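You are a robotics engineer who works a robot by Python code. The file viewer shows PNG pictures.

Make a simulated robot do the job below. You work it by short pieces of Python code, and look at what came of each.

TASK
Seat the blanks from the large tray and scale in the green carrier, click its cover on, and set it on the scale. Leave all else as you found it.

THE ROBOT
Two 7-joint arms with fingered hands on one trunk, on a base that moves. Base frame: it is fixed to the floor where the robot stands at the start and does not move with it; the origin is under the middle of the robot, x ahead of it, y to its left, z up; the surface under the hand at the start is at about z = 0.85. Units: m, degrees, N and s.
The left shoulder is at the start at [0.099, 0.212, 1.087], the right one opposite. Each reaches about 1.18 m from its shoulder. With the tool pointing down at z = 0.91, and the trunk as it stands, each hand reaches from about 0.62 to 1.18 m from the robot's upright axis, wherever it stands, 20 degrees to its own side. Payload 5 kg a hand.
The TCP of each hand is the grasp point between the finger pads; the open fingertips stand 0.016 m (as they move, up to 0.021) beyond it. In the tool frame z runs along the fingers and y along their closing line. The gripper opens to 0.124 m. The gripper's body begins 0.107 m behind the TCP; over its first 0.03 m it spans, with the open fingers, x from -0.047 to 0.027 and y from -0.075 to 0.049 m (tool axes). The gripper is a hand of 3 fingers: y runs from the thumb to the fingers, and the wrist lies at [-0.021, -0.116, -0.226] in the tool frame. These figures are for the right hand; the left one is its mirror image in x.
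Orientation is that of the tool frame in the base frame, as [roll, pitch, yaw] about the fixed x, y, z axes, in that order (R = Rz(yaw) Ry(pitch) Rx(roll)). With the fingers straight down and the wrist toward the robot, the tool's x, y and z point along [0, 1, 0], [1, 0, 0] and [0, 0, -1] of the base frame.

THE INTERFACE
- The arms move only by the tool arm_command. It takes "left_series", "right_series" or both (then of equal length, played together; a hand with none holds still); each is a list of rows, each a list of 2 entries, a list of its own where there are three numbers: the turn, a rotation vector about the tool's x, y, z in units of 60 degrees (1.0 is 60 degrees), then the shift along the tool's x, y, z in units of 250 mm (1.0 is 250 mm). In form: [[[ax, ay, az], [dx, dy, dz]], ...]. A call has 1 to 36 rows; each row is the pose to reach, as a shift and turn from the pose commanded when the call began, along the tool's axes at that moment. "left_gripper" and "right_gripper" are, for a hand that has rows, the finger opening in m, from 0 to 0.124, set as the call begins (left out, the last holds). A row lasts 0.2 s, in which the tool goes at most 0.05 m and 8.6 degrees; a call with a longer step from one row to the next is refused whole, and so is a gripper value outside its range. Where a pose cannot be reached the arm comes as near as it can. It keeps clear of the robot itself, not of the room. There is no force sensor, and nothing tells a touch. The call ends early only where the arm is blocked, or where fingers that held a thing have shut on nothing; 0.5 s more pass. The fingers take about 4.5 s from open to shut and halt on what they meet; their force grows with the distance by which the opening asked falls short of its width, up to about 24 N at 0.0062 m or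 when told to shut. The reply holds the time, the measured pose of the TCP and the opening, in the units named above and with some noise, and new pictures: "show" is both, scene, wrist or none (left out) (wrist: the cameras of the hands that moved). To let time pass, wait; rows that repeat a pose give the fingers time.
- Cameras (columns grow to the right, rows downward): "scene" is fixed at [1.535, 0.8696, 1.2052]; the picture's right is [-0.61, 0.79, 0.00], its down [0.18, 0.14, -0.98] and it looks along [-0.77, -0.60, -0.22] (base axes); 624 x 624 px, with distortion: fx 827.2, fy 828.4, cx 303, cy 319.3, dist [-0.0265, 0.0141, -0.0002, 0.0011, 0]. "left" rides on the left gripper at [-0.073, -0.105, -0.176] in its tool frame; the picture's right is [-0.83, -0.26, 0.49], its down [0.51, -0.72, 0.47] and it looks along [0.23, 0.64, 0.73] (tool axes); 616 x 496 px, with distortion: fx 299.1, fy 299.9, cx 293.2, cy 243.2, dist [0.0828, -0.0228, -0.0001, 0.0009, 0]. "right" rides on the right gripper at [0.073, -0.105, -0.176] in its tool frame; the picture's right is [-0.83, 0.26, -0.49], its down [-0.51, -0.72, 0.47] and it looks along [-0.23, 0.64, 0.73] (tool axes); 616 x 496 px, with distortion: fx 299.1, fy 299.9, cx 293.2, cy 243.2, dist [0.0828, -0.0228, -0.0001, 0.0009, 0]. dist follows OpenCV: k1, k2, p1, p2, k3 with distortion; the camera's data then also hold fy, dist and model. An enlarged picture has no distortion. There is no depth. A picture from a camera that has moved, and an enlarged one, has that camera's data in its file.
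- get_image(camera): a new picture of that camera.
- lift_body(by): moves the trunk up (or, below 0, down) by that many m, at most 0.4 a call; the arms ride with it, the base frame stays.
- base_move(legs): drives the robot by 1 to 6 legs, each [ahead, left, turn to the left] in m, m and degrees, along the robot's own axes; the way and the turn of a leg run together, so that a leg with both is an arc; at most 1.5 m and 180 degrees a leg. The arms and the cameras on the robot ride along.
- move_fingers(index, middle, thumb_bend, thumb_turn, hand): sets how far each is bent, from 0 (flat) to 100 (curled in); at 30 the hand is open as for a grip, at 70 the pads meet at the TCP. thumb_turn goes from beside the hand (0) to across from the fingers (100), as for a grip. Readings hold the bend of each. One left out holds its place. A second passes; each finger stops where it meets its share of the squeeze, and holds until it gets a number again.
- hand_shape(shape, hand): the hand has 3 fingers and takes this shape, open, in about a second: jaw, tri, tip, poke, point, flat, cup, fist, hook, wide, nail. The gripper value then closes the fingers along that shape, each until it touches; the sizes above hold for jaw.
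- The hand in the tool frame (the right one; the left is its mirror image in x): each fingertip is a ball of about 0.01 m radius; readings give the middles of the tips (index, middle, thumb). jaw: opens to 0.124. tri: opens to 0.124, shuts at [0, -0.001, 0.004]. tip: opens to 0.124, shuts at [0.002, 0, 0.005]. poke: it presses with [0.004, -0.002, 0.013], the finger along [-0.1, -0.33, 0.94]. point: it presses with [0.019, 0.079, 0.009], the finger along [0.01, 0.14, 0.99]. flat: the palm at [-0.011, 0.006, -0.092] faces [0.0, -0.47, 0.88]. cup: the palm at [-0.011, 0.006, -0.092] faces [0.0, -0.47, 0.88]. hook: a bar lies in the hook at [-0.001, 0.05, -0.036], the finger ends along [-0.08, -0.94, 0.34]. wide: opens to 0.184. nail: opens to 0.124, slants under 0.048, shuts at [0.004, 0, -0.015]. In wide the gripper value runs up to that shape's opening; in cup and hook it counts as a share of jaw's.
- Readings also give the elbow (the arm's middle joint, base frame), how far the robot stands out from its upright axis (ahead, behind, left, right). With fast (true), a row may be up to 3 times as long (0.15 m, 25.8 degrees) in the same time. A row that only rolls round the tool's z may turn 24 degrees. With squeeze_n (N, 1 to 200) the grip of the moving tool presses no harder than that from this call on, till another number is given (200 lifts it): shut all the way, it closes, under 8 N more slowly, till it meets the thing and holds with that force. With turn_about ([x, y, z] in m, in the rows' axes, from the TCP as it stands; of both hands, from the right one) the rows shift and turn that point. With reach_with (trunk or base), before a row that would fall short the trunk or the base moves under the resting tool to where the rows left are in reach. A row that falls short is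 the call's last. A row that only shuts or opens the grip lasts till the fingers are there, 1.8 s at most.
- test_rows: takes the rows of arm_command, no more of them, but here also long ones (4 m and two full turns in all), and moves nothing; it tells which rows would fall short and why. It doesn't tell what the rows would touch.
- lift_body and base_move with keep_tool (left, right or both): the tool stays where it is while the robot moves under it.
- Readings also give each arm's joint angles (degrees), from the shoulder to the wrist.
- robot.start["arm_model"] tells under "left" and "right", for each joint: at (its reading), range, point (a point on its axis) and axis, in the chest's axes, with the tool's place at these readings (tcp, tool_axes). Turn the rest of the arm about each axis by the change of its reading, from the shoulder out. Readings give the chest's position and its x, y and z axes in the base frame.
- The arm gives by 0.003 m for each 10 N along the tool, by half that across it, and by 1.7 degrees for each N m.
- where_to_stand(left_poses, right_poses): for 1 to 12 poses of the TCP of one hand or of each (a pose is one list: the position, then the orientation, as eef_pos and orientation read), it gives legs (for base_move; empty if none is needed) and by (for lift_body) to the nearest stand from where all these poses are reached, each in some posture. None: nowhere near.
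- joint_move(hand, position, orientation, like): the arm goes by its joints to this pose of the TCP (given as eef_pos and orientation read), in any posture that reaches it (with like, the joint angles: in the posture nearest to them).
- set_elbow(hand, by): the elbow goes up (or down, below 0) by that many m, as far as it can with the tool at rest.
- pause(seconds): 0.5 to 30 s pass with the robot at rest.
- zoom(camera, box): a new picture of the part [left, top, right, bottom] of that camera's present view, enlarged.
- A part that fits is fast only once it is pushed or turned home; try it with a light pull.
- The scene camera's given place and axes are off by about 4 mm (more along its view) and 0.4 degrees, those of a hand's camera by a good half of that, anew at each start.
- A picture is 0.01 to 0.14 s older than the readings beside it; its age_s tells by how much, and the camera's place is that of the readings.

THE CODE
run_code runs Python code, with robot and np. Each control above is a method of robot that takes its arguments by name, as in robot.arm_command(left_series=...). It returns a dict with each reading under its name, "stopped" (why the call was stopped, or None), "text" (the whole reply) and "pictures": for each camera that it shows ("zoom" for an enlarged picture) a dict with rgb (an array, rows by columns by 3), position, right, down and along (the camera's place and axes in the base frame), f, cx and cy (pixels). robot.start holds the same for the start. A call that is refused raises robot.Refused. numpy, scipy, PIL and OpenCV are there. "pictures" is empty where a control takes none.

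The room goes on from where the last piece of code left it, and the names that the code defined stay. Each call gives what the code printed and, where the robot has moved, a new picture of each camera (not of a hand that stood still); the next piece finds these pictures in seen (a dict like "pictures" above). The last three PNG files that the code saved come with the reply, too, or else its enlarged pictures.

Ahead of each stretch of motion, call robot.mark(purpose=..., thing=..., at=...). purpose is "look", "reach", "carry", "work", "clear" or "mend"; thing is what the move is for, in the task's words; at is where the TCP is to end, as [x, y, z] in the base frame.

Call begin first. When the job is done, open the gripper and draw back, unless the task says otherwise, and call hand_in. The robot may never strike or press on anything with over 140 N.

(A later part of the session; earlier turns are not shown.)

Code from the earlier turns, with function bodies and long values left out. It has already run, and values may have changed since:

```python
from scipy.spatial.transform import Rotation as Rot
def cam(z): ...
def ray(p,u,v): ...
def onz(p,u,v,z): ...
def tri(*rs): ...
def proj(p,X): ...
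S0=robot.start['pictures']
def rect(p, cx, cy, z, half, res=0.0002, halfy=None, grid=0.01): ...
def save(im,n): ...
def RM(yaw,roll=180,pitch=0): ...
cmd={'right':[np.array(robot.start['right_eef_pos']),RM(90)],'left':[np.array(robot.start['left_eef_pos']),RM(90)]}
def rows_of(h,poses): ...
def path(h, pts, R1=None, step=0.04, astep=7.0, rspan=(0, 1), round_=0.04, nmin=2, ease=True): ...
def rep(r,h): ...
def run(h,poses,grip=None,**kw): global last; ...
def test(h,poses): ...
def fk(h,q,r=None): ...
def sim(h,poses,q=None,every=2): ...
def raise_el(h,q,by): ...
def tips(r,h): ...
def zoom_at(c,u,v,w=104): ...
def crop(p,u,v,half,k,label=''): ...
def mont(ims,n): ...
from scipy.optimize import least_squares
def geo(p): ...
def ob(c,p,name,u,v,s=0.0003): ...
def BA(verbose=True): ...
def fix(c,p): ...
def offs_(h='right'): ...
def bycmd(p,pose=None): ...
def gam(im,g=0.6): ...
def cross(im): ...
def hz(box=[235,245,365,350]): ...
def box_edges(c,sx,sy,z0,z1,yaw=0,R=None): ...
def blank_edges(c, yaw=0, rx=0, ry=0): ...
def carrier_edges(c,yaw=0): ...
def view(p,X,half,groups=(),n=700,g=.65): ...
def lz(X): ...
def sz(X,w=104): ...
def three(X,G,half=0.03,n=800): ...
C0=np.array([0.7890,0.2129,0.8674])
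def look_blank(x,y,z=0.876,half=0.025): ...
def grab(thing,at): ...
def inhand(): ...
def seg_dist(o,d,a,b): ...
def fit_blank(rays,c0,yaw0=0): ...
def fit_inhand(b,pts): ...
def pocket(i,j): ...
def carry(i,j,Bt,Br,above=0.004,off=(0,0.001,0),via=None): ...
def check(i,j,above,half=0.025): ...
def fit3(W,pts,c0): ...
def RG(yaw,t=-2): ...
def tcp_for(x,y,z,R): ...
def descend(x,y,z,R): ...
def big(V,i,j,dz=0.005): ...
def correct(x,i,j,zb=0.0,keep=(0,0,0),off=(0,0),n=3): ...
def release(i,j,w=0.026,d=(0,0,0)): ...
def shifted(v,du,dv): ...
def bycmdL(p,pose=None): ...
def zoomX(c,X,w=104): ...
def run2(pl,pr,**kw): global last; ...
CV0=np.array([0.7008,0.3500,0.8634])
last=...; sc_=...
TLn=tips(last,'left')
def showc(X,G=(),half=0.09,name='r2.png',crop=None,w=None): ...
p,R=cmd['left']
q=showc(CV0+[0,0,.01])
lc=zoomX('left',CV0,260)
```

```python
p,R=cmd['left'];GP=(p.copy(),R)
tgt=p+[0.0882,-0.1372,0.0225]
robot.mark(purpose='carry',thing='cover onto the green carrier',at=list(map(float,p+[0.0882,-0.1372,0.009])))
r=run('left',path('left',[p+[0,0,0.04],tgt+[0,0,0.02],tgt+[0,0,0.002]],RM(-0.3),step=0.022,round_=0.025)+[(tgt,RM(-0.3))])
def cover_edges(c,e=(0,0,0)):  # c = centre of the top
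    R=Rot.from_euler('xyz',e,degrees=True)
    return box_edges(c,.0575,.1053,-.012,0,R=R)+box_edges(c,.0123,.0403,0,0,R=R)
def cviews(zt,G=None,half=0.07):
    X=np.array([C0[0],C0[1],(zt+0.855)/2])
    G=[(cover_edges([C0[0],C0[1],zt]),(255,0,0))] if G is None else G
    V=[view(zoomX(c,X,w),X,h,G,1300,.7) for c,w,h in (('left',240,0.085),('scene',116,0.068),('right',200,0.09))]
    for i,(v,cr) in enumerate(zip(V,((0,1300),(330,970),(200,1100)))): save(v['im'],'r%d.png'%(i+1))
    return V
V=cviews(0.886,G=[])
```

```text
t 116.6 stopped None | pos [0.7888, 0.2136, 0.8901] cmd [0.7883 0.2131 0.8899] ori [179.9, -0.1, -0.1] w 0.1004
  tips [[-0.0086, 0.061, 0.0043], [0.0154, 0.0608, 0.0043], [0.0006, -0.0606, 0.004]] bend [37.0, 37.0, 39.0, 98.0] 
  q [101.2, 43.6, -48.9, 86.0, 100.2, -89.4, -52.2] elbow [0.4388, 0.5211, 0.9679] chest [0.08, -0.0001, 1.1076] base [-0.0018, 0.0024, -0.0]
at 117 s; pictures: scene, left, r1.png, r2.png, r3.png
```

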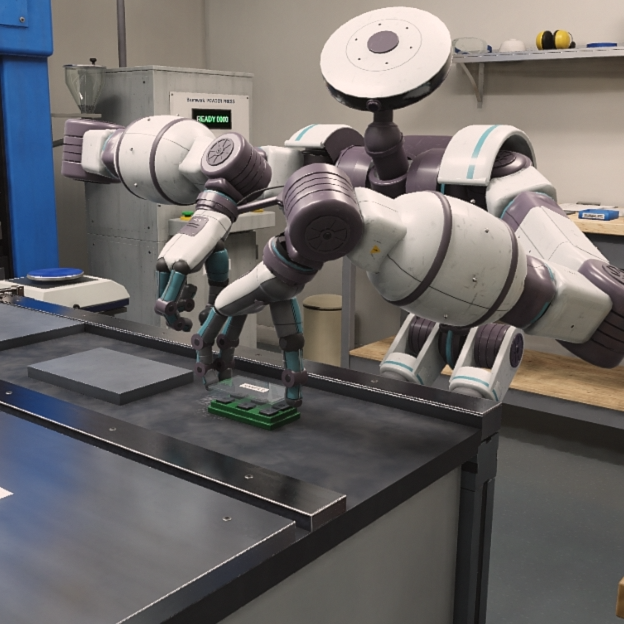

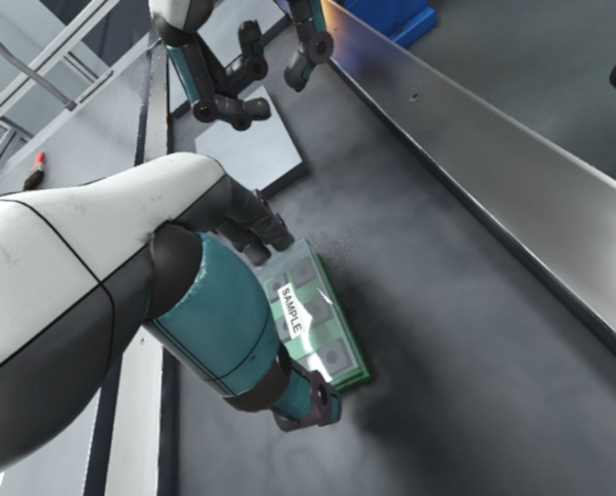

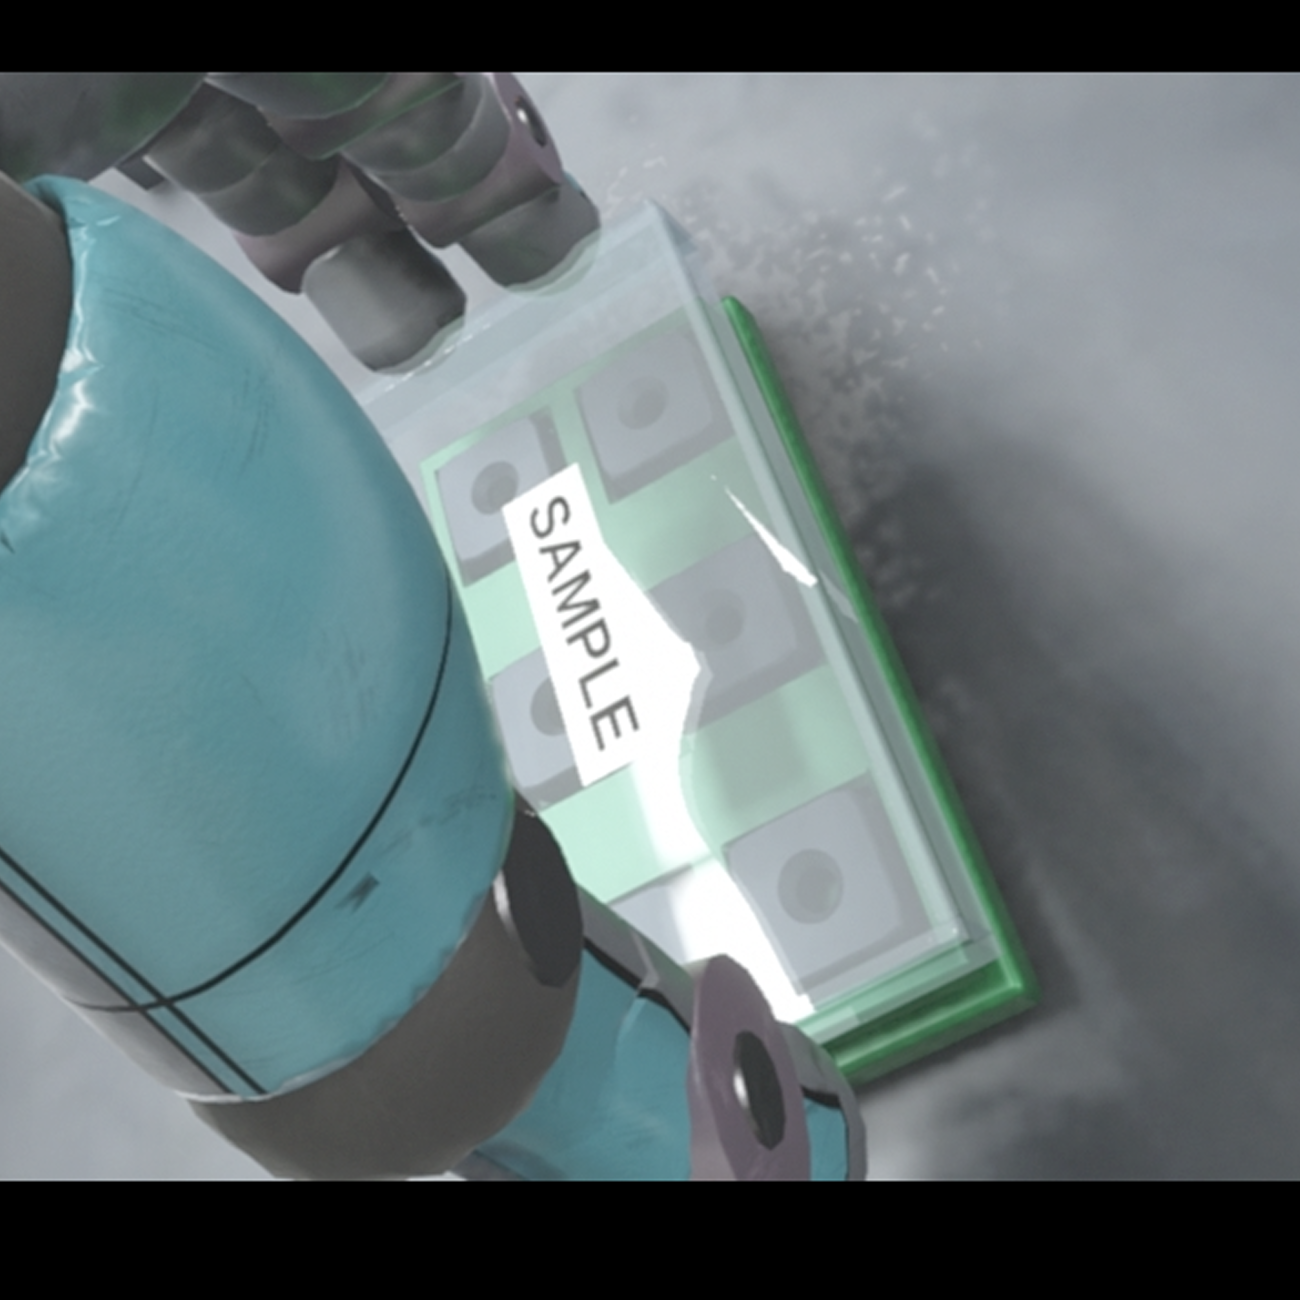

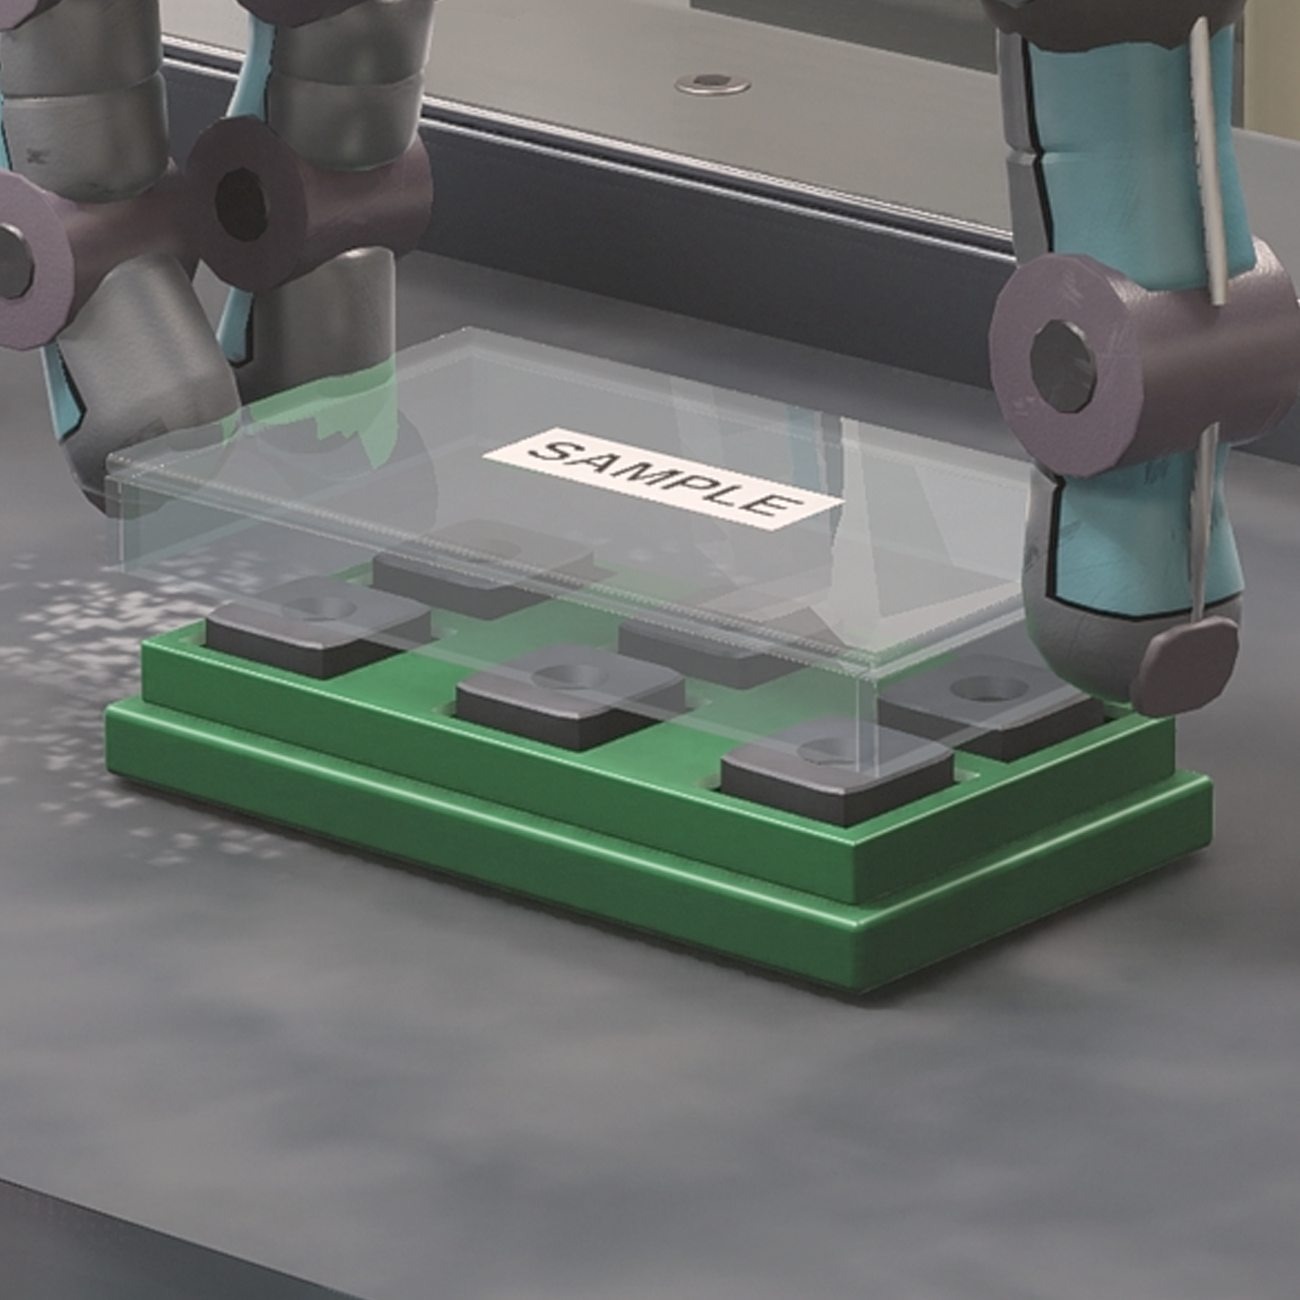

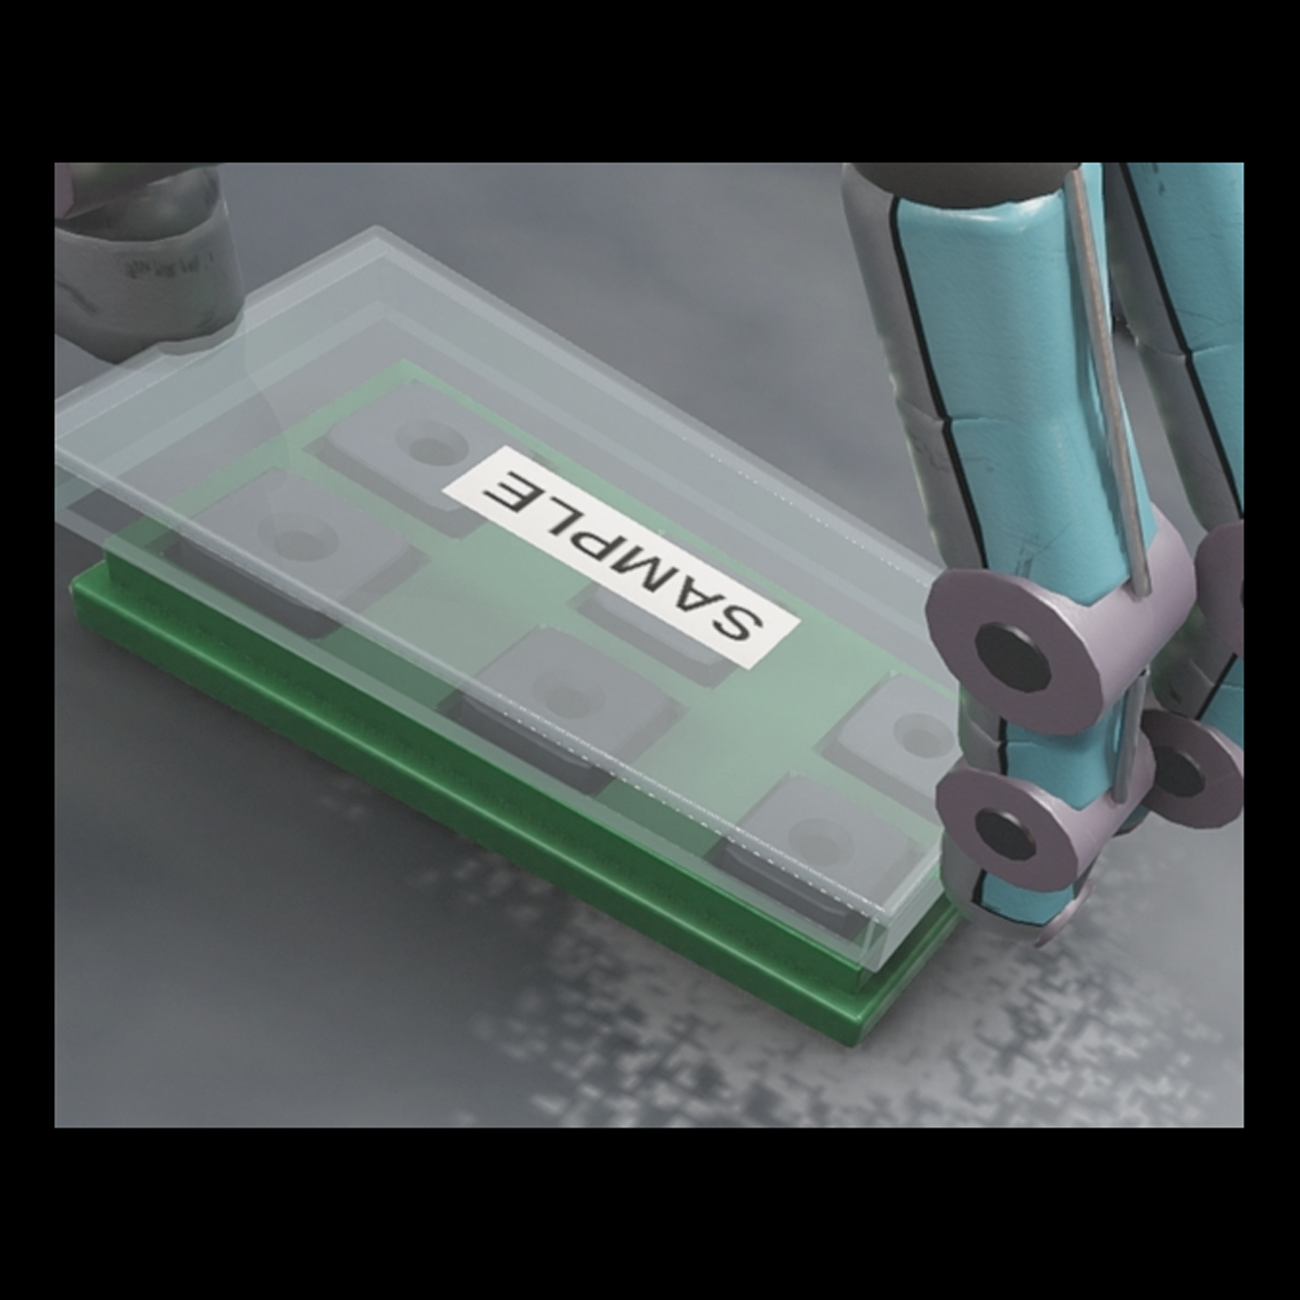

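```python
SG={'FL':(1,1),'FR':(1,-1),'NL':(-1,1),'NR':(-1,-1),'NM':(-1,0),'FM':(1,0)}
def mp(k):
    a,b=SG[k[1:]];return np.array({'t':(a*.0255,b*.0495,-.0001),'f':(a*.0285,b*.0524,-.0072),'h':(a*.01275,b*.036,.003),
      'T':(a*.0286,b*.0525,-.0001),'B':(a*.02875,b*.05265,-.012),'L':(a*.00615,b*.02015,0.0001)}[k[0]])
def fit_cover(V,pts):
    def camk(k,x):
        q=dict(V[k]);D=Rot.from_rotvec(np.radians(x[3:]));q['position']=C0+D.apply(q['position']-C0)+x[:3]/1000
        for n in('right','down','along'): q[n]=D.apply(q[n])
        return q
    def res(x):
        R=Rot.from_euler('xyz',x[3:6],degrees=True);out=[]
        for k,P_ in enumerate(pts):
            e=x[6+6*k:12+6*k];q=camk(k,e);sc=q['f']/((C0-q['position'])@q['along'])/1000
            for n,uv in P_.items():
                X=C0+(mp(n) if n[0].islower() else x[:3]/1000+R.apply(mp(n)))
                out+=list((proj(q,X)[0]-uv)/sc/{'h':.35,'L':.12}.get(n[0],.22))
        for k in range(len(pts)): e=x[6+6*k:12+6*k];out+=list(e[:3]/3)+list(e[3:]/.4)
        return np.array(out)
    s=least_squares(res,np.r_[0,0,15,0,0,0,np.zeros(6*len(pts))])
    sd=np.sqrt(np.diag(np.linalg.inv(s.jac.T@s.jac)))[:6]
    names=[(k,n) for k,P_ in enumerate(pts) for n in P_];rr=np.linalg.norm(s.fun[:2*len(names)].reshape(-1,2),axis=1)
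    x=s.x[:6];print('cover top',x,'sd',sd,'\nbottom centre',x[:3]+Rot.from_euler('xyz',x[3:],degrees=True).apply([0,0,-12]),'\nbig res',[(n,round(float(r),1)) for n,r in zip(names,rr) if r>1.8])
    return x
x=fit_cover(V,[dict(tFR=(421,463),fNR=(732,300),fNL=(1018,986),hNR=(641,403),hNL=(810,886),hNM=(715,619),hFR=(495,486),TNR=(651,198),BNR=(699,249),TNL=(965,932),BNL=(997,959),LFR=(502,510),LNR=(577,463),LFL=(585,787)),
 dict(tFR=(142,643),tFL=(855,842),fFR=(107,711),fFL=(860,921),fNL=(1212,780),hFR=(319,605),hFM=(571,675),hNL=(990,688),TFR=(107,457),TFL=(876,655),TNR=(470,326),BFR=(106,570),BFL=(876,780),LFR=(482,456),LNR=(556,427),LNL=(846,500),LFL=(773,531)),
 dict(tFL=(404,359),tNL=(106,550),fNL=(72,585),fNR=(857,1017),hFL=(431,443),hNL=(297,535),hNM=(565,688),hNR=(820,840),hFR=(924,736),TFL=(377,225),TNR=(891,914),BNR=(876,972),LFL=(504,445),LNL=(441,490),LFR=(801,621),LNR=(751,670))])
```

```text
cover top [-1.7464  0.1175 20.7571  0.058   0.6804  0.6925] sd [0.0963 0.0929 0.0955 0.1153 0.2234 0.0896] 
bottom centre [-1.8891  0.1279  8.758 ] 
big res [((0, 'tFR'), 1.8), ((0, 'fNL'), 2.7), ((0, 'hNL'), 2.0), ((0, 'hNM'), 2.1), ((0, 'TNR'), 2.2), ((0, 'BNR'), 6.9), ((0, 'TNL'), 4.4), ((0, 'BNL'), 3.3), ((0, 'LFR'), 2.1), ((0, 'LNR'), 3.4), ((0, 'LFL'), 2.2), ((1, 'fFR'), 2.6), ((1, 'fFL'), 1.8), ((1, 'fNL'), 3.9), ((1, 'BFR'), 2.9), ((1, 'BFL'), 4.5), ((1, 'LFR'), 3.5), ((1, 'LNL'), 2.7), ((2, 'tNL'), 3.3), ((2, 'fNR'), 3.0), ((2, 'hNM'), 3.3), ((2, 'TFL'), 1.9), ((2, 'BNR'), 4.0), ((2, 'LNL'), 2.1), ((2, 'LNR'), 2.7)]
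at 117 s; pictures: none, as the robot has not moved
```

```python
PT1=[dict(tFR=(421,463),fNR=(732,300),fNL=(1018,986),hNR=(641,403),hNL=(810,886),hNM=(715,619),hFR=(495,486),TNR=(651,198),BNR=(699,249),TNL=(965,932),BNL=(997,959),LFR=(502,510),LNR=(577,463),LFL=(585,787)),
 dict(tFR=(142,643),tFL=(855,842),fFR=(107,711),fFL=(860,921),fNL=(1212,780),hFR=(319,605),hFM=(571,675),hNL=(990,688),TFR=(107,457),TFL=(876,655),TNR=(470,326),BFR=(106,570),BFL=(876,780),LFR=(482,456),LNR=(556,427),LNL=(846,500),LFL=(773,531)),
 dict(tFL=(404,359),tNL=(106,550),fNL=(72,585),fNR=(857,1017),hFL=(431,443),hNL=(297,535),hNM=(565,688),hNR=(820,840),hFR=(924,736),TFL=(377,225),TNR=(891,914),BNR=(876,972),LFL=(504,445),LNL=(441,490),LFR=(801,621),LNR=(751,670))]
DM={'t':[25.5,49.5,-.1],'f':[28.5,52.4,-7.2],'h':[12.75,36,3],'T':[28.6,52.5,-.1],'B':[28.75,52.65,-12],'L':[6.15,20.15,.1]}
def fit_cover(V,pts,free=0.5):
    K='tfhTBL';D0=np.array([DM[k] for k in K],float);n0=6+6*len(pts)
    def camk(k,x):
        q=dict(V[k]);D=Rot.from_rotvec(np.radians(x[3:]));q['position']=C0+D.apply(q['position']-C0)+x[:3]/1000
        for n in('right','down','along'): q[n]=D.apply(q[n])
        return q
    def res(x):
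        R=Rot.from_euler('xyz',x[3:6],degrees=True);out=[];D=D0+x[n0:].reshape(6,3)
        for k,P_ in enumerate(pts):
            q=camk(k,x[6+6*k:12+6*k]);sc=q['f']/((C0-q['position'])@q['along'])/1000
            for n,uv in P_.items():
                m=D[K.index(n[0])]*[*SG[n[1:]],1]/1000
                X=C0+(m if n[0].islower() else x[:3]/1000+R.apply(m))
                out+=list((proj(q,X)[0]-uv)/sc/{'h':.35,'L':.12}.get(n[0],.22))
        for k in range(len(pts)): e=x[6+6*k:12+6*k];out+=list(e[:3]/3)+list(e[3:]/.4)
        w=np.full((6,3),free);w[0,2]=w[3,2]=w[5,2]=min(free,.1)
        return np.r_[out,x[n0:]/w.ravel()]
    s=least_squares(res,np.r_[0,0,15,0,0,0,np.zeros(n0-6+18)],loss='soft_l1',f_scale=1.5)
    names=[(k,n) for k,P_ in enumerate(pts) for n in P_];rr=s.fun[:2*len(names)].reshape(-1,2)
    x=s.x[:6];print('cover top',x,'\nbottom centre',x[:3]+Rot.from_euler('xyz',x[3:],degrees=True).apply([0,0,-12.5]),'\nbig res',[(n,r.round(1).tolist()) for n,r in zip(names,rr) if np.linalg.norm(r)>1.8])
    return x,dict(zip(K,(D0+s.x[n0:].reshape(6,3)).round(2).tolist())),s.x[6:n0].reshape(-1,6)
x,D_,E_=fit_cover(V,PT1);print(D_,E_)
```

```text
cover top [-1.7398  0.0058 20.8926 -0.1886  0.4889  0.6594] 
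bottom centre [-1.846  -0.0365  8.3931] 
big res [((0, 'BNR'), [-3.6, -4.4]), ((0, 'TNL'), [-4.8, 0.3]), ((0, 'BNL'), [1.2, -1.9]), ((0, 'LFR'), [1.3, -3.2]), ((1, 'fNL'), [-0.4, -2.1]), ((1, 'hNL'), [1.1, -1.6]), ((2, 'tNL'), [-0.3, -1.9]), ((2, 'fNR'), [0.6, 2.2]), ((2, 'hNM'), [1.1, 2.1])]
{'t': [25.68, 49.32, -0.11], 'f': [28.28, 52.09, -7.32], 'h': [12.53, 35.84, 3.53], 'T': [28.76, 52.48, -0.18], 'B': [28.66, 52.66, -13.2], 'L': [5.93, 20.06, 0.23]} [[-2.8691 -0.4083  1.3464  0.2277  0.4223  0.4966]
 [ 0.1975 -0.2482 -0.3052 -0.0803  0.2783  0.1721]
 [ 1.331  -2.365  -0.3344 -0.3543 -0.2241 -0.1278]]
at 117 s; pictures: none, as the robot has not moved
```

```python
DM=D_
def cover_move(x,zt,n=3,off=(0,0)):
    p,R=cmd['left'];Rb=Rot.from_euler('xyz',x[3:],degrees=True);c=C0+x[:3]/1000;goal=C0+[off[0],off[1],zt];rv=Rb.inv().as_rotvec();ps=[]
    for k in range(1,n+1):
        s=min(1,k/max(1,n-1));D=Rot.from_rotvec(rv*s);ps.append((c+(goal-c)*np.array([s,s,k/n])+D.apply(p-c),D*R))
    return run('left',ps)
cover_move(np.array([-1.75,0,20.85,-0.1,0.5,0.67]),0.0146)
V=cviews(0.886,G=[])
```

```text
t 117.6 stopped None | pos [0.79, 0.2137, 0.8831] cmd [0.79   0.2131 0.8837] ori [-179.7, -0.5, -1.2] w 0.1004
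  tips [[-0.0086, 0.061, 0.0043], [0.0154, 0.0608, 0.0043], [0.0006, -0.0606, 0.004]] bend [37.0, 37.0, 39.0, 98.0] 
  q [100.9, 43.4, -49.0, 85.7, 99.9, -89.5, -53.6] elbow [0.4408, 0.5216, 0.9666] chest [0.08, -0.0001, 1.1076] base [-0.0018, 0.0024, -0.0]
at 118 s; pictures: scene, left, r1.png, r2.png, r3.png
```

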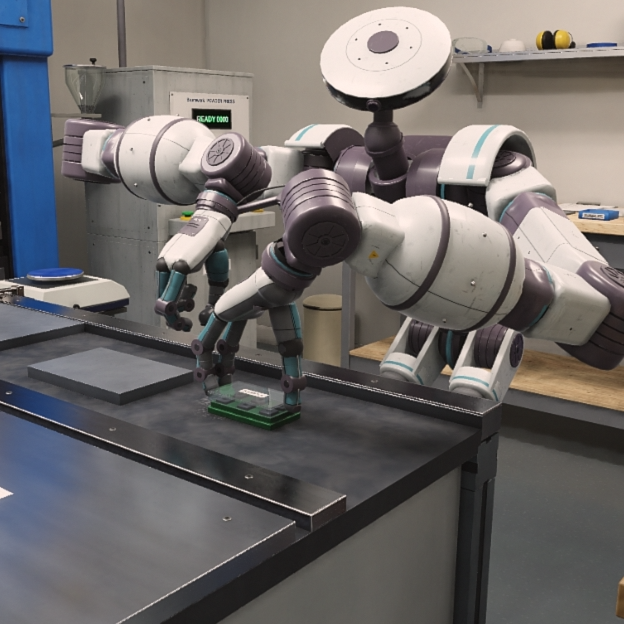

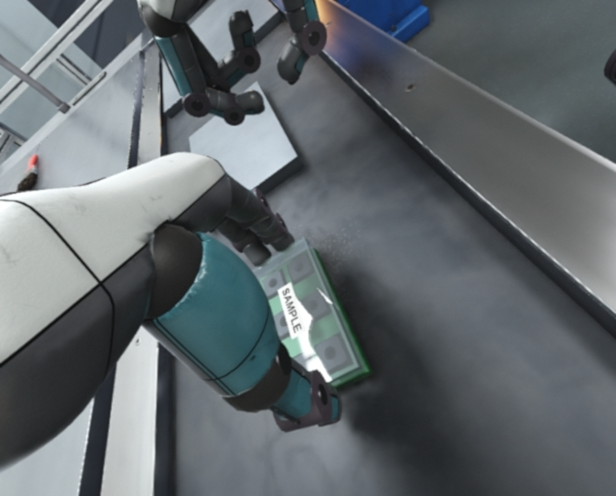

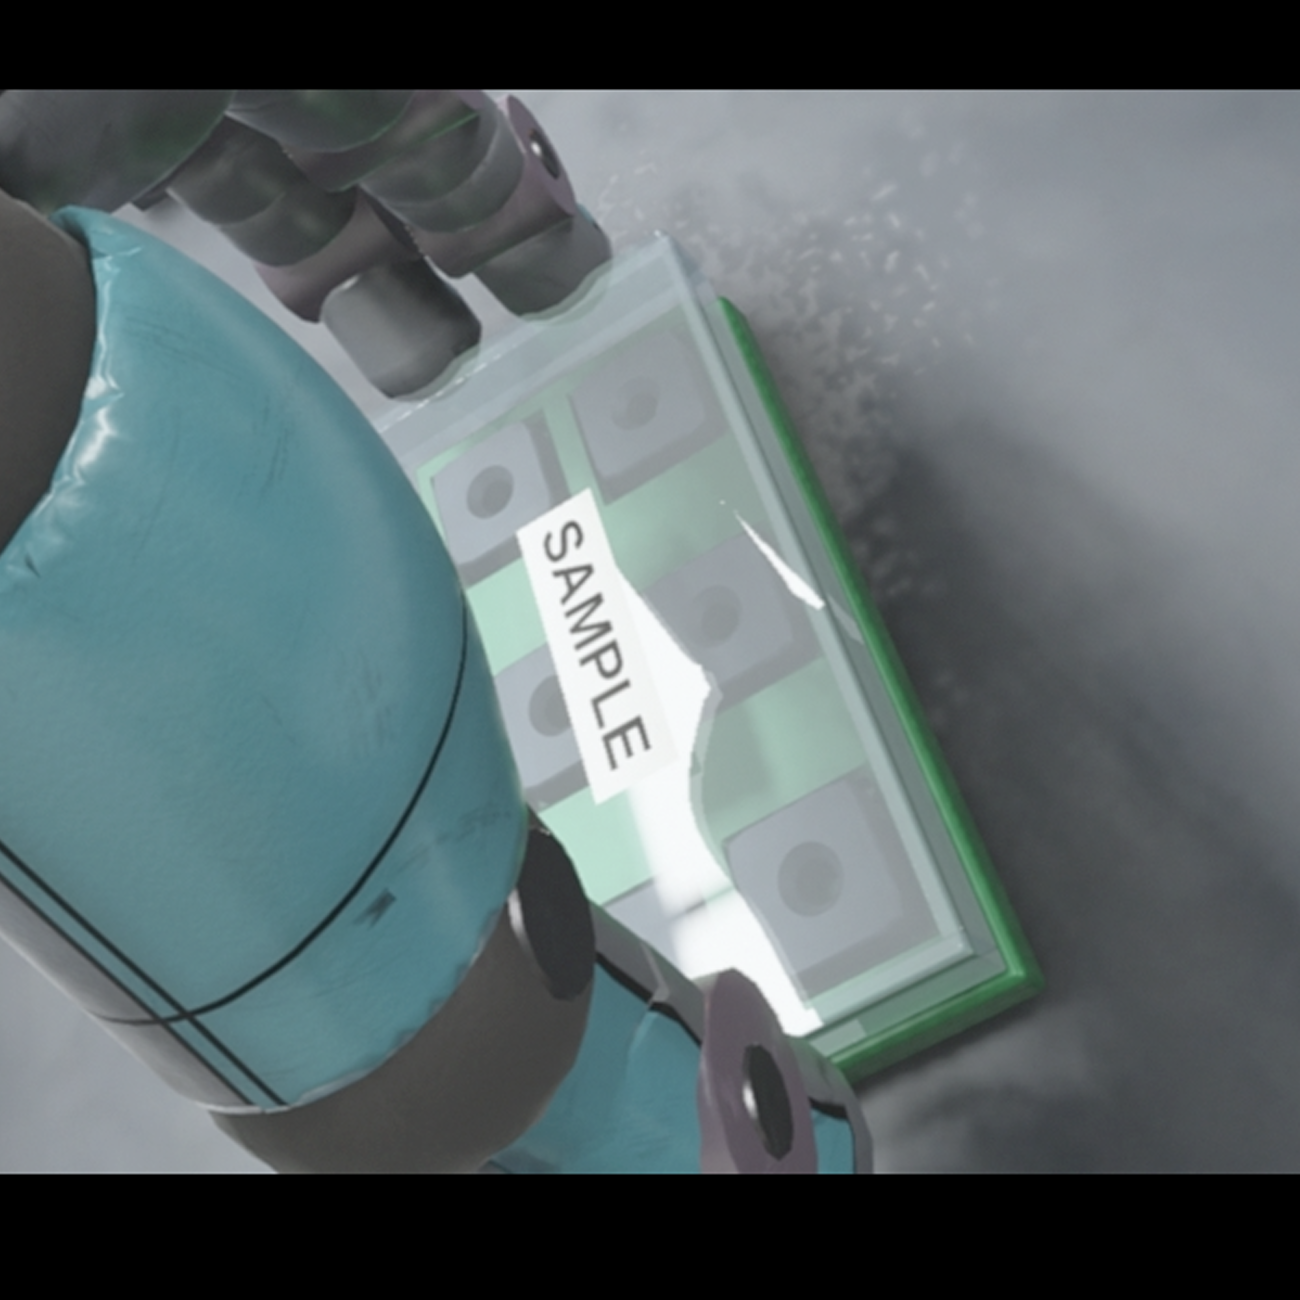

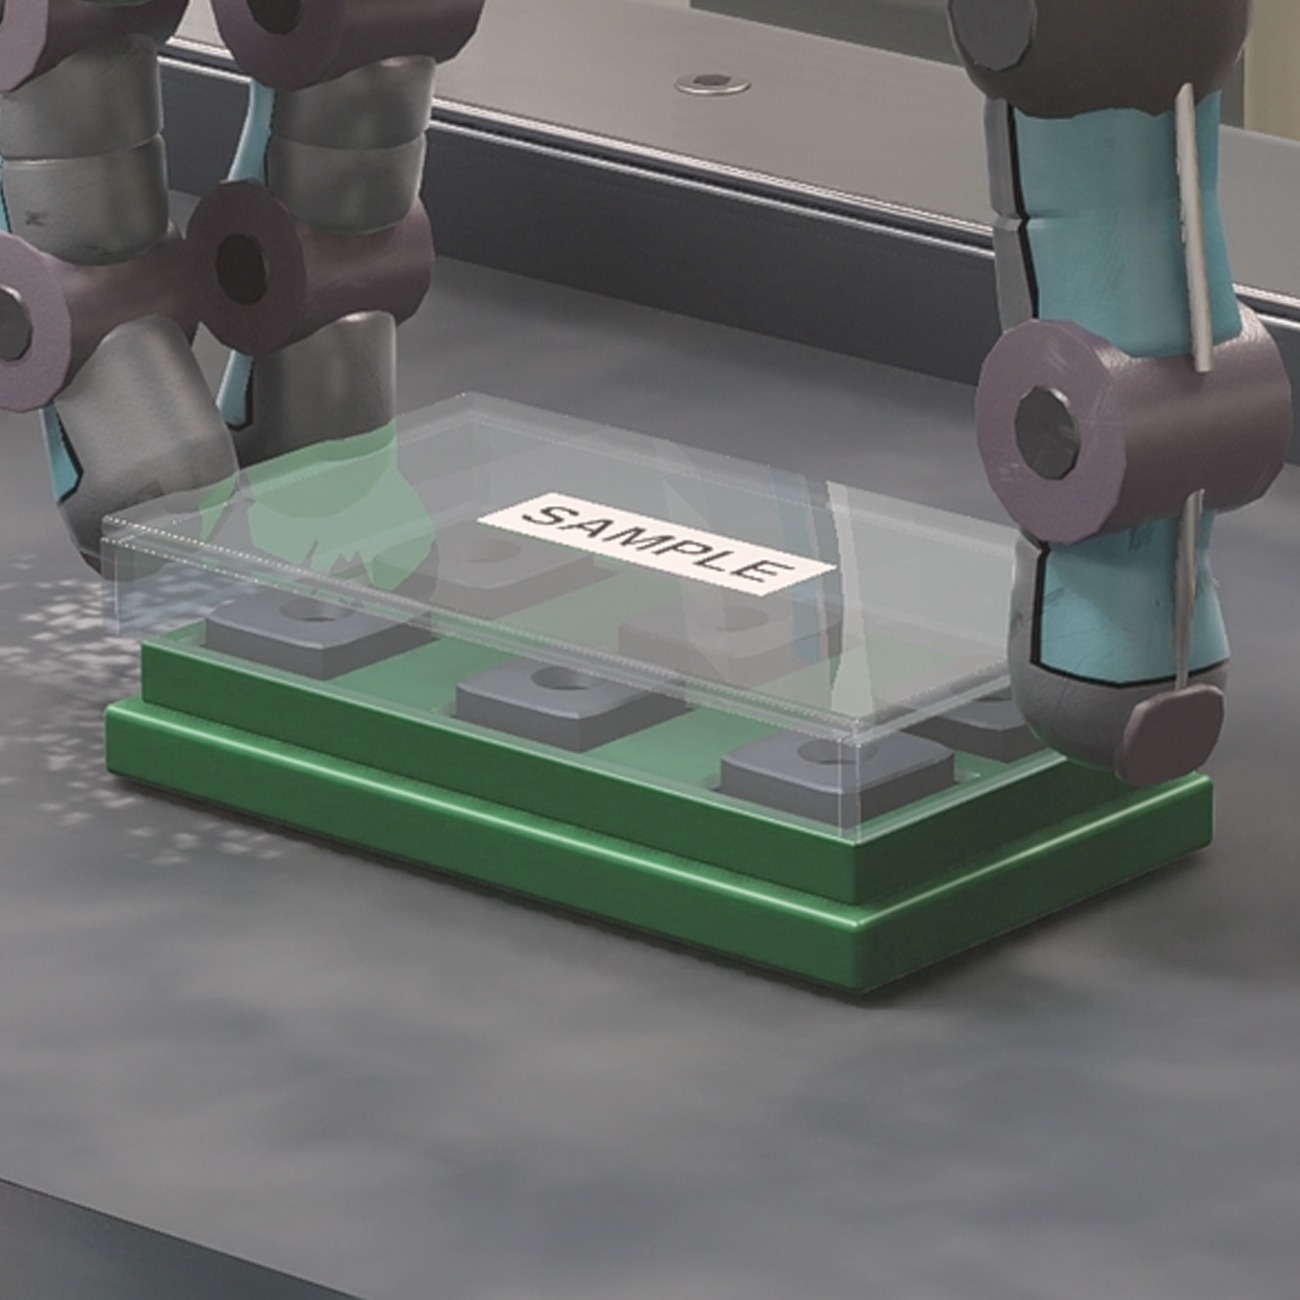

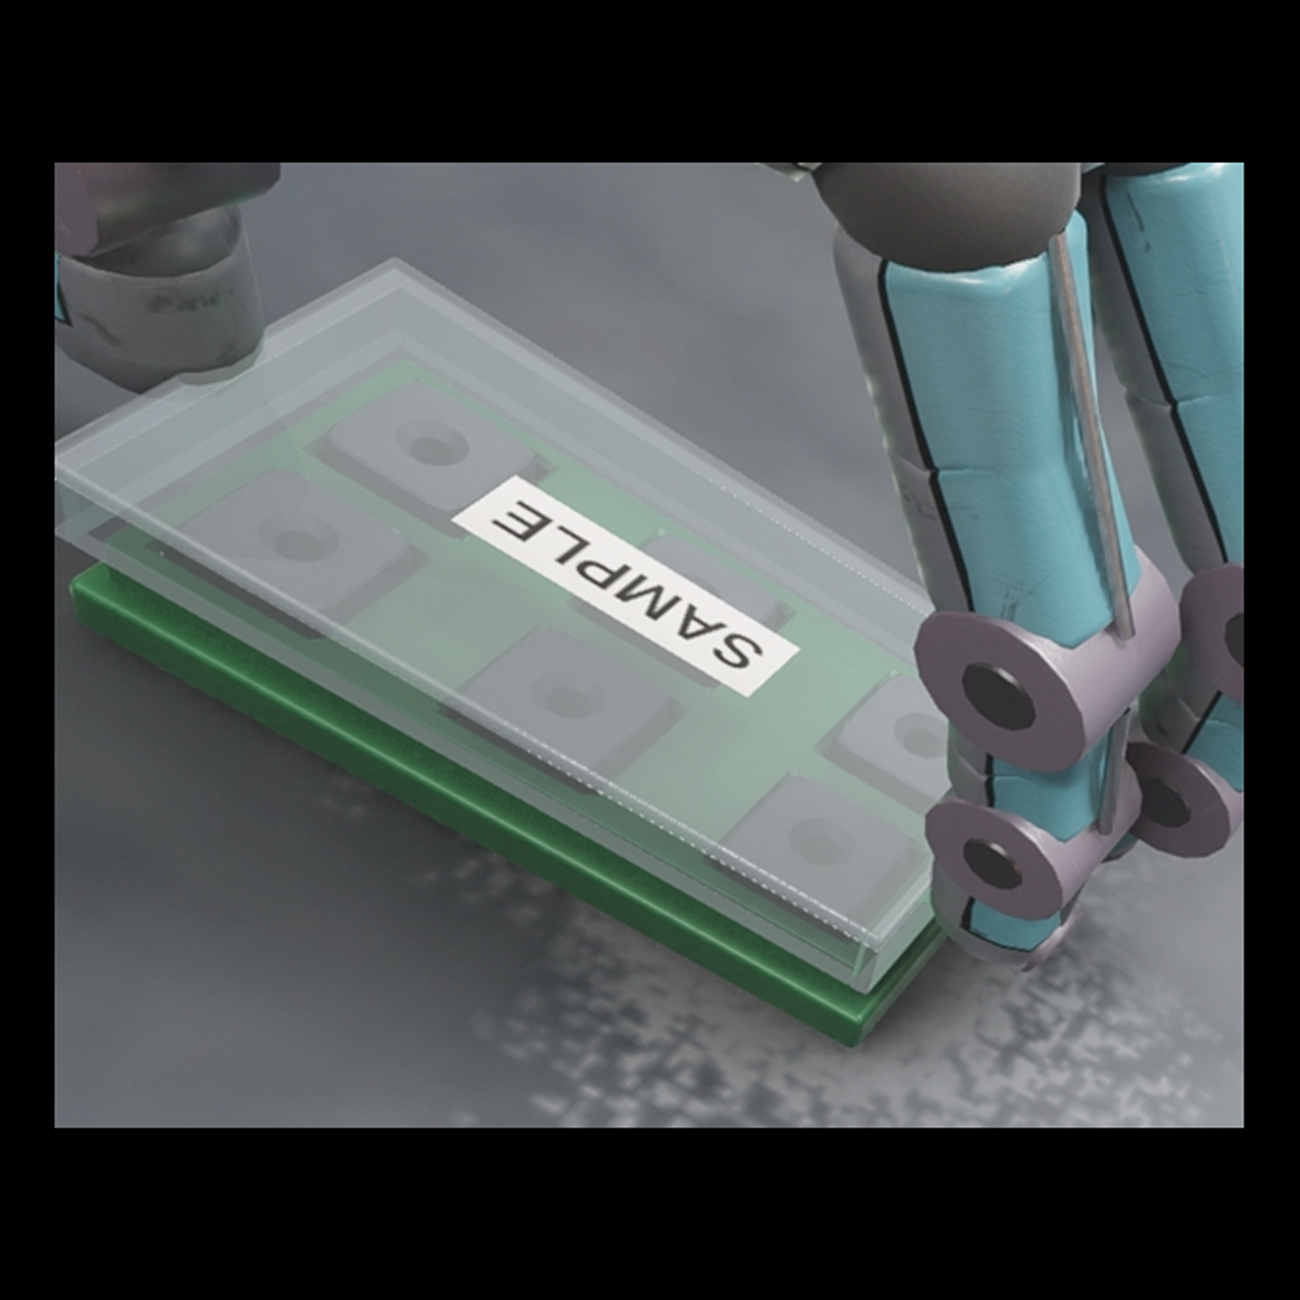

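```python
PT2=[dict(tFR=(415,471),fNR=(725,299),fNL=(1018,976),hNR=(635,405),hNL=(810,879),hNM=(712,615),hFR=(490,491),TNR=(661,229),TNL=(966,943),BNL=(1003,969),LFR=(516,534),LNR=(591,488),LFL=(597,804),LNL=(679,759)),
 dict(tFR=(142,643),tFL=(855,842),fFR=(107,711),fFL=(860,921),fNL=(1212,780),hFR=(319,605),hFM=(571,675),TFR=(103,520),TFL=(858,722),TNR=(470,391),BFR=(103,632),BFL=(859,845),LFR=(476,521),LNR=(550,492),LNL=(838,567),LFL=(763,597)),
 dict(tFL=(404,359),tNL=(106,550),fNL=(72,585),fNR=(857,1017),hFL=(431,443),hNL=(297,535),hNM=(567,691),hNR=(820,840),hFR=(924,736),TFL=(394,257),TNR=(880,939),BNR=(866,993),LFL=(514,475),LNL=(451,520),LFR=(801,649),LNR=(750,697))]
x,D_,E_=fit_cover(V,PT2,0.3)
```

```text
cover top [-0.2116  0.1182 14.1663  0.0662  0.2775 -0.1127] 
bottom centre [-0.2721  0.1328  1.6664] 
big res [((0, 'TNL'), [-2.5, 0.4]), ((0, 'LFR'), [0.7, -3.2]), ((0, 'LNR'), [-2.1, -0.3]), ((1, 'fNL'), [-0.4, -1.8]), ((2, 'tNL'), [-0.4, -2.1]), ((2, 'fNR'), [1.0, 2.2])]
at 118 s; pictures: none, as the robot has not moved
```

```python
p,R=cmd['left']
r=run('left',[(p+[0.0002,0,-dz],R) for dz in (0.0015,0.003,0.005,0.007)])
def cv2_(zt=0.886):
    X=np.array([C0[0],C0[1],(zt+0.855)/2])
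    V=[view(zoomX(c,X,w),X,h,(),1300,.7) for c,w,h in (('left',240,0.085),('scene',116,0.068),('right',200,0.09))]
    save(V[1]['im'][300:1050],'r2.png');save(V[2]['im'][160:1130],'r3.png');return V
V=cv2_()
```

```text
t 118.6 stopped None | pos [0.7902, 0.2133, 0.8761] cmd [0.7902 0.2131 0.8767] ori [-179.7, -0.5, -1.2] w 0.1005
  tips [[-0.0086, 0.061, 0.0043], [0.0154, 0.0608, 0.0043], [0.0006, -0.0606, 0.004]] bend [37.0, 37.0, 39.0, 98.0] 
  q [100.5, 43.4, -49.0, 85.7, 99.6, -89.2, -53.9] elbow [0.4387, 0.5195, 0.9621] chest [0.0801, -0.0001, 1.1076] base [-0.0018, 0.0024, -0.0]
at 119 s; pictures: scene, left, r2.png, r3.png
```

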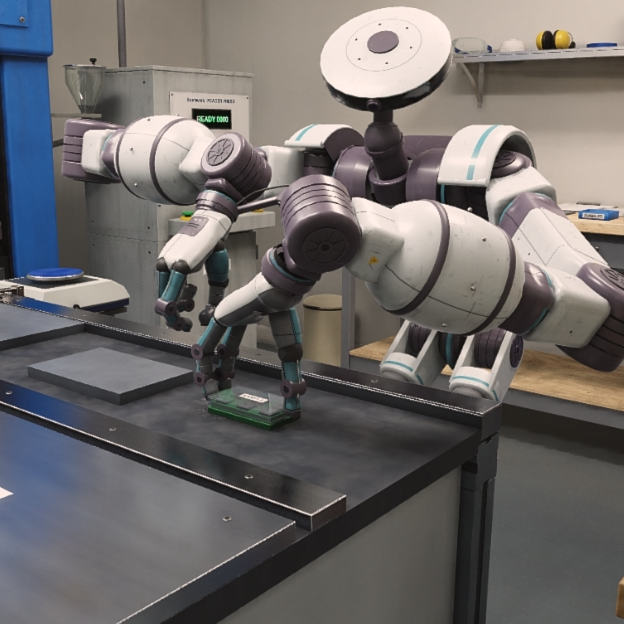

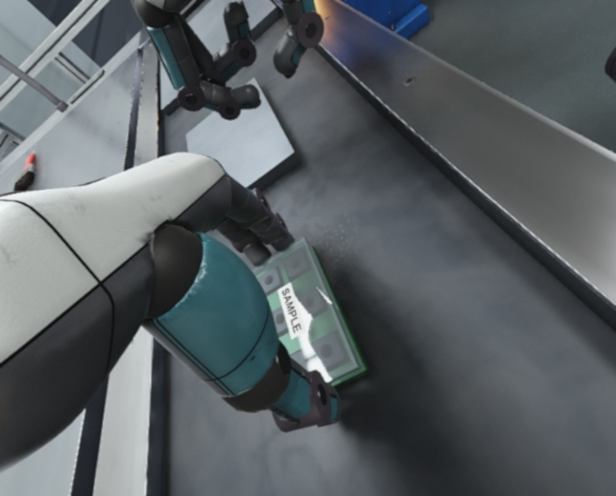

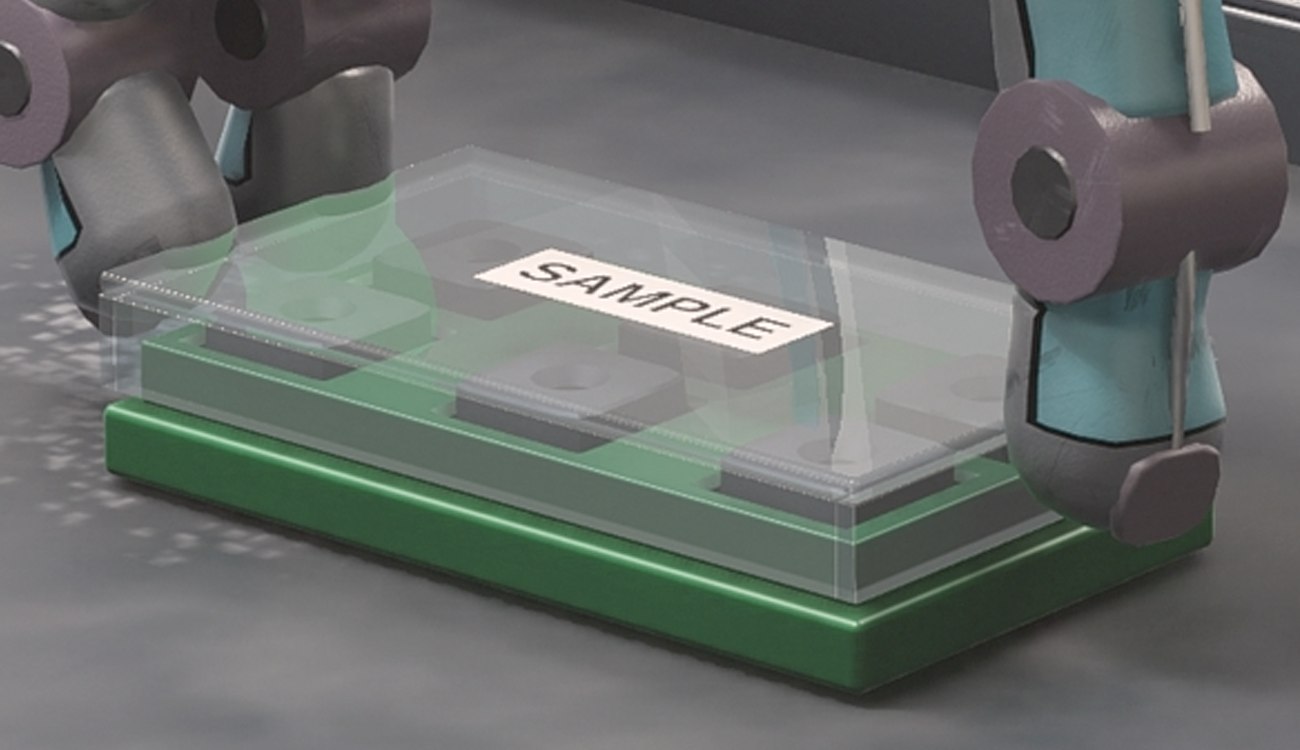

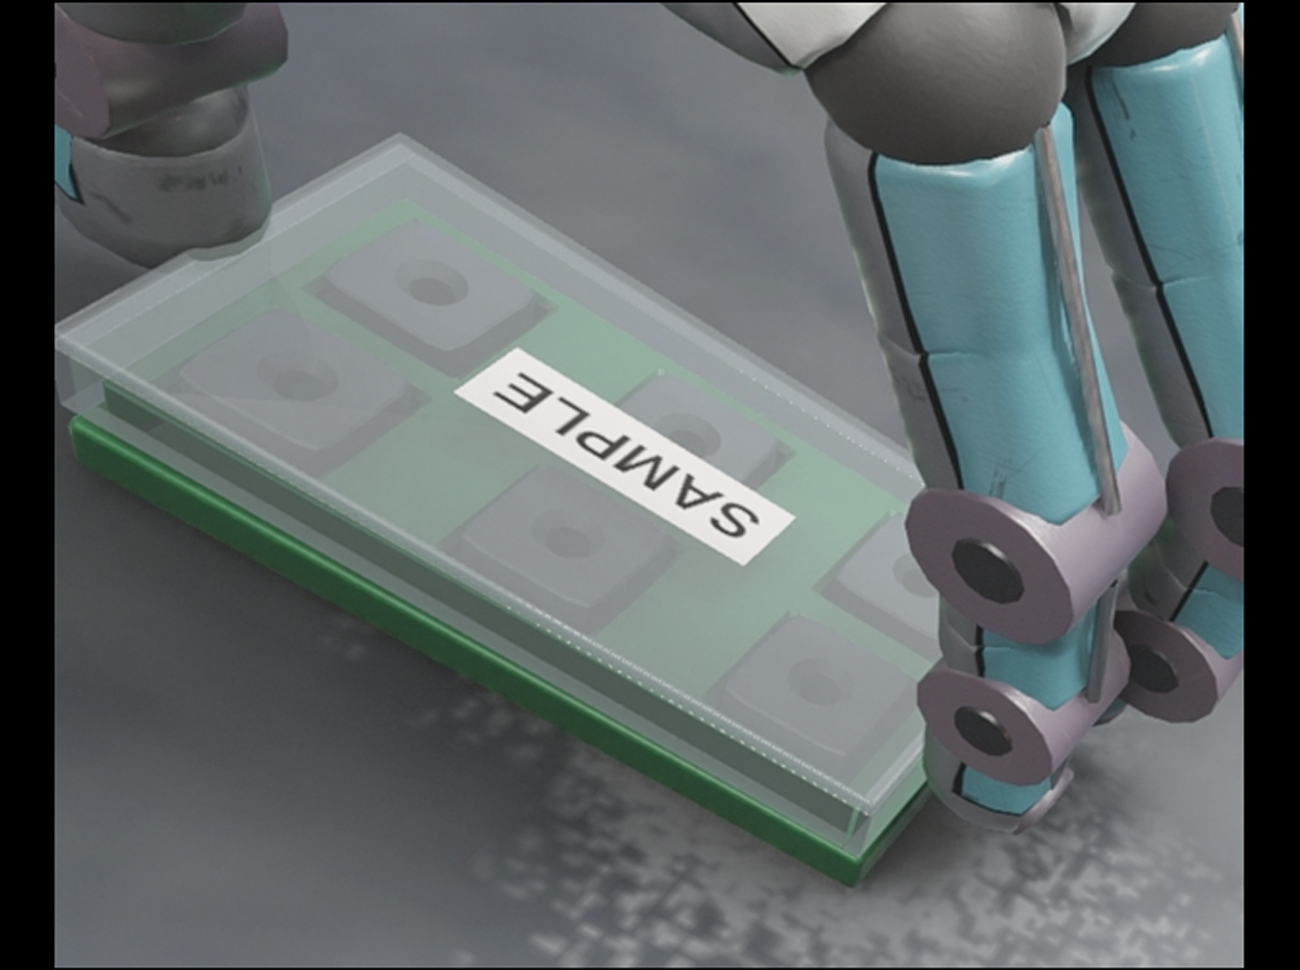

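```python
p,R=cmd['left'];PH=p.copy()
robot.mark(purpose='work',thing='cover, pressed home on the green carrier',at=list(map(float,p+[0,0,-0.003])))
r=run('left',[(p+[0,0.0001,-dz],R) for dz in (0.0015,0.003,0.0045,0.006,0.0075)],grip=0.0,squeeze_n=22)
V=cv2_()
```

```text
t 119.7 stopped None | pos [0.7897, 0.2132, 0.8744] cmd [0.7902 0.2132 0.8692] ori [180.0, -0.6, -1.1] w 0.099
  tips [[-0.0073, 0.0604, 0.0045], [0.0148, 0.0611, 0.0053], [-0.0002, -0.0604, 0.003]] bend [37.0, 37.0, 40.0, 99.0] 
  q [100.1, 43.3, -48.9, 85.5, 99.6, -89.0, -54.3] elbow [0.4387, 0.5169, 0.9561] chest [0.0806, -0.0014, 1.1081] base [-0.0018, 0.0024, -0.0]
at 120 s; pictures: scene, r2.png, r3.png
```

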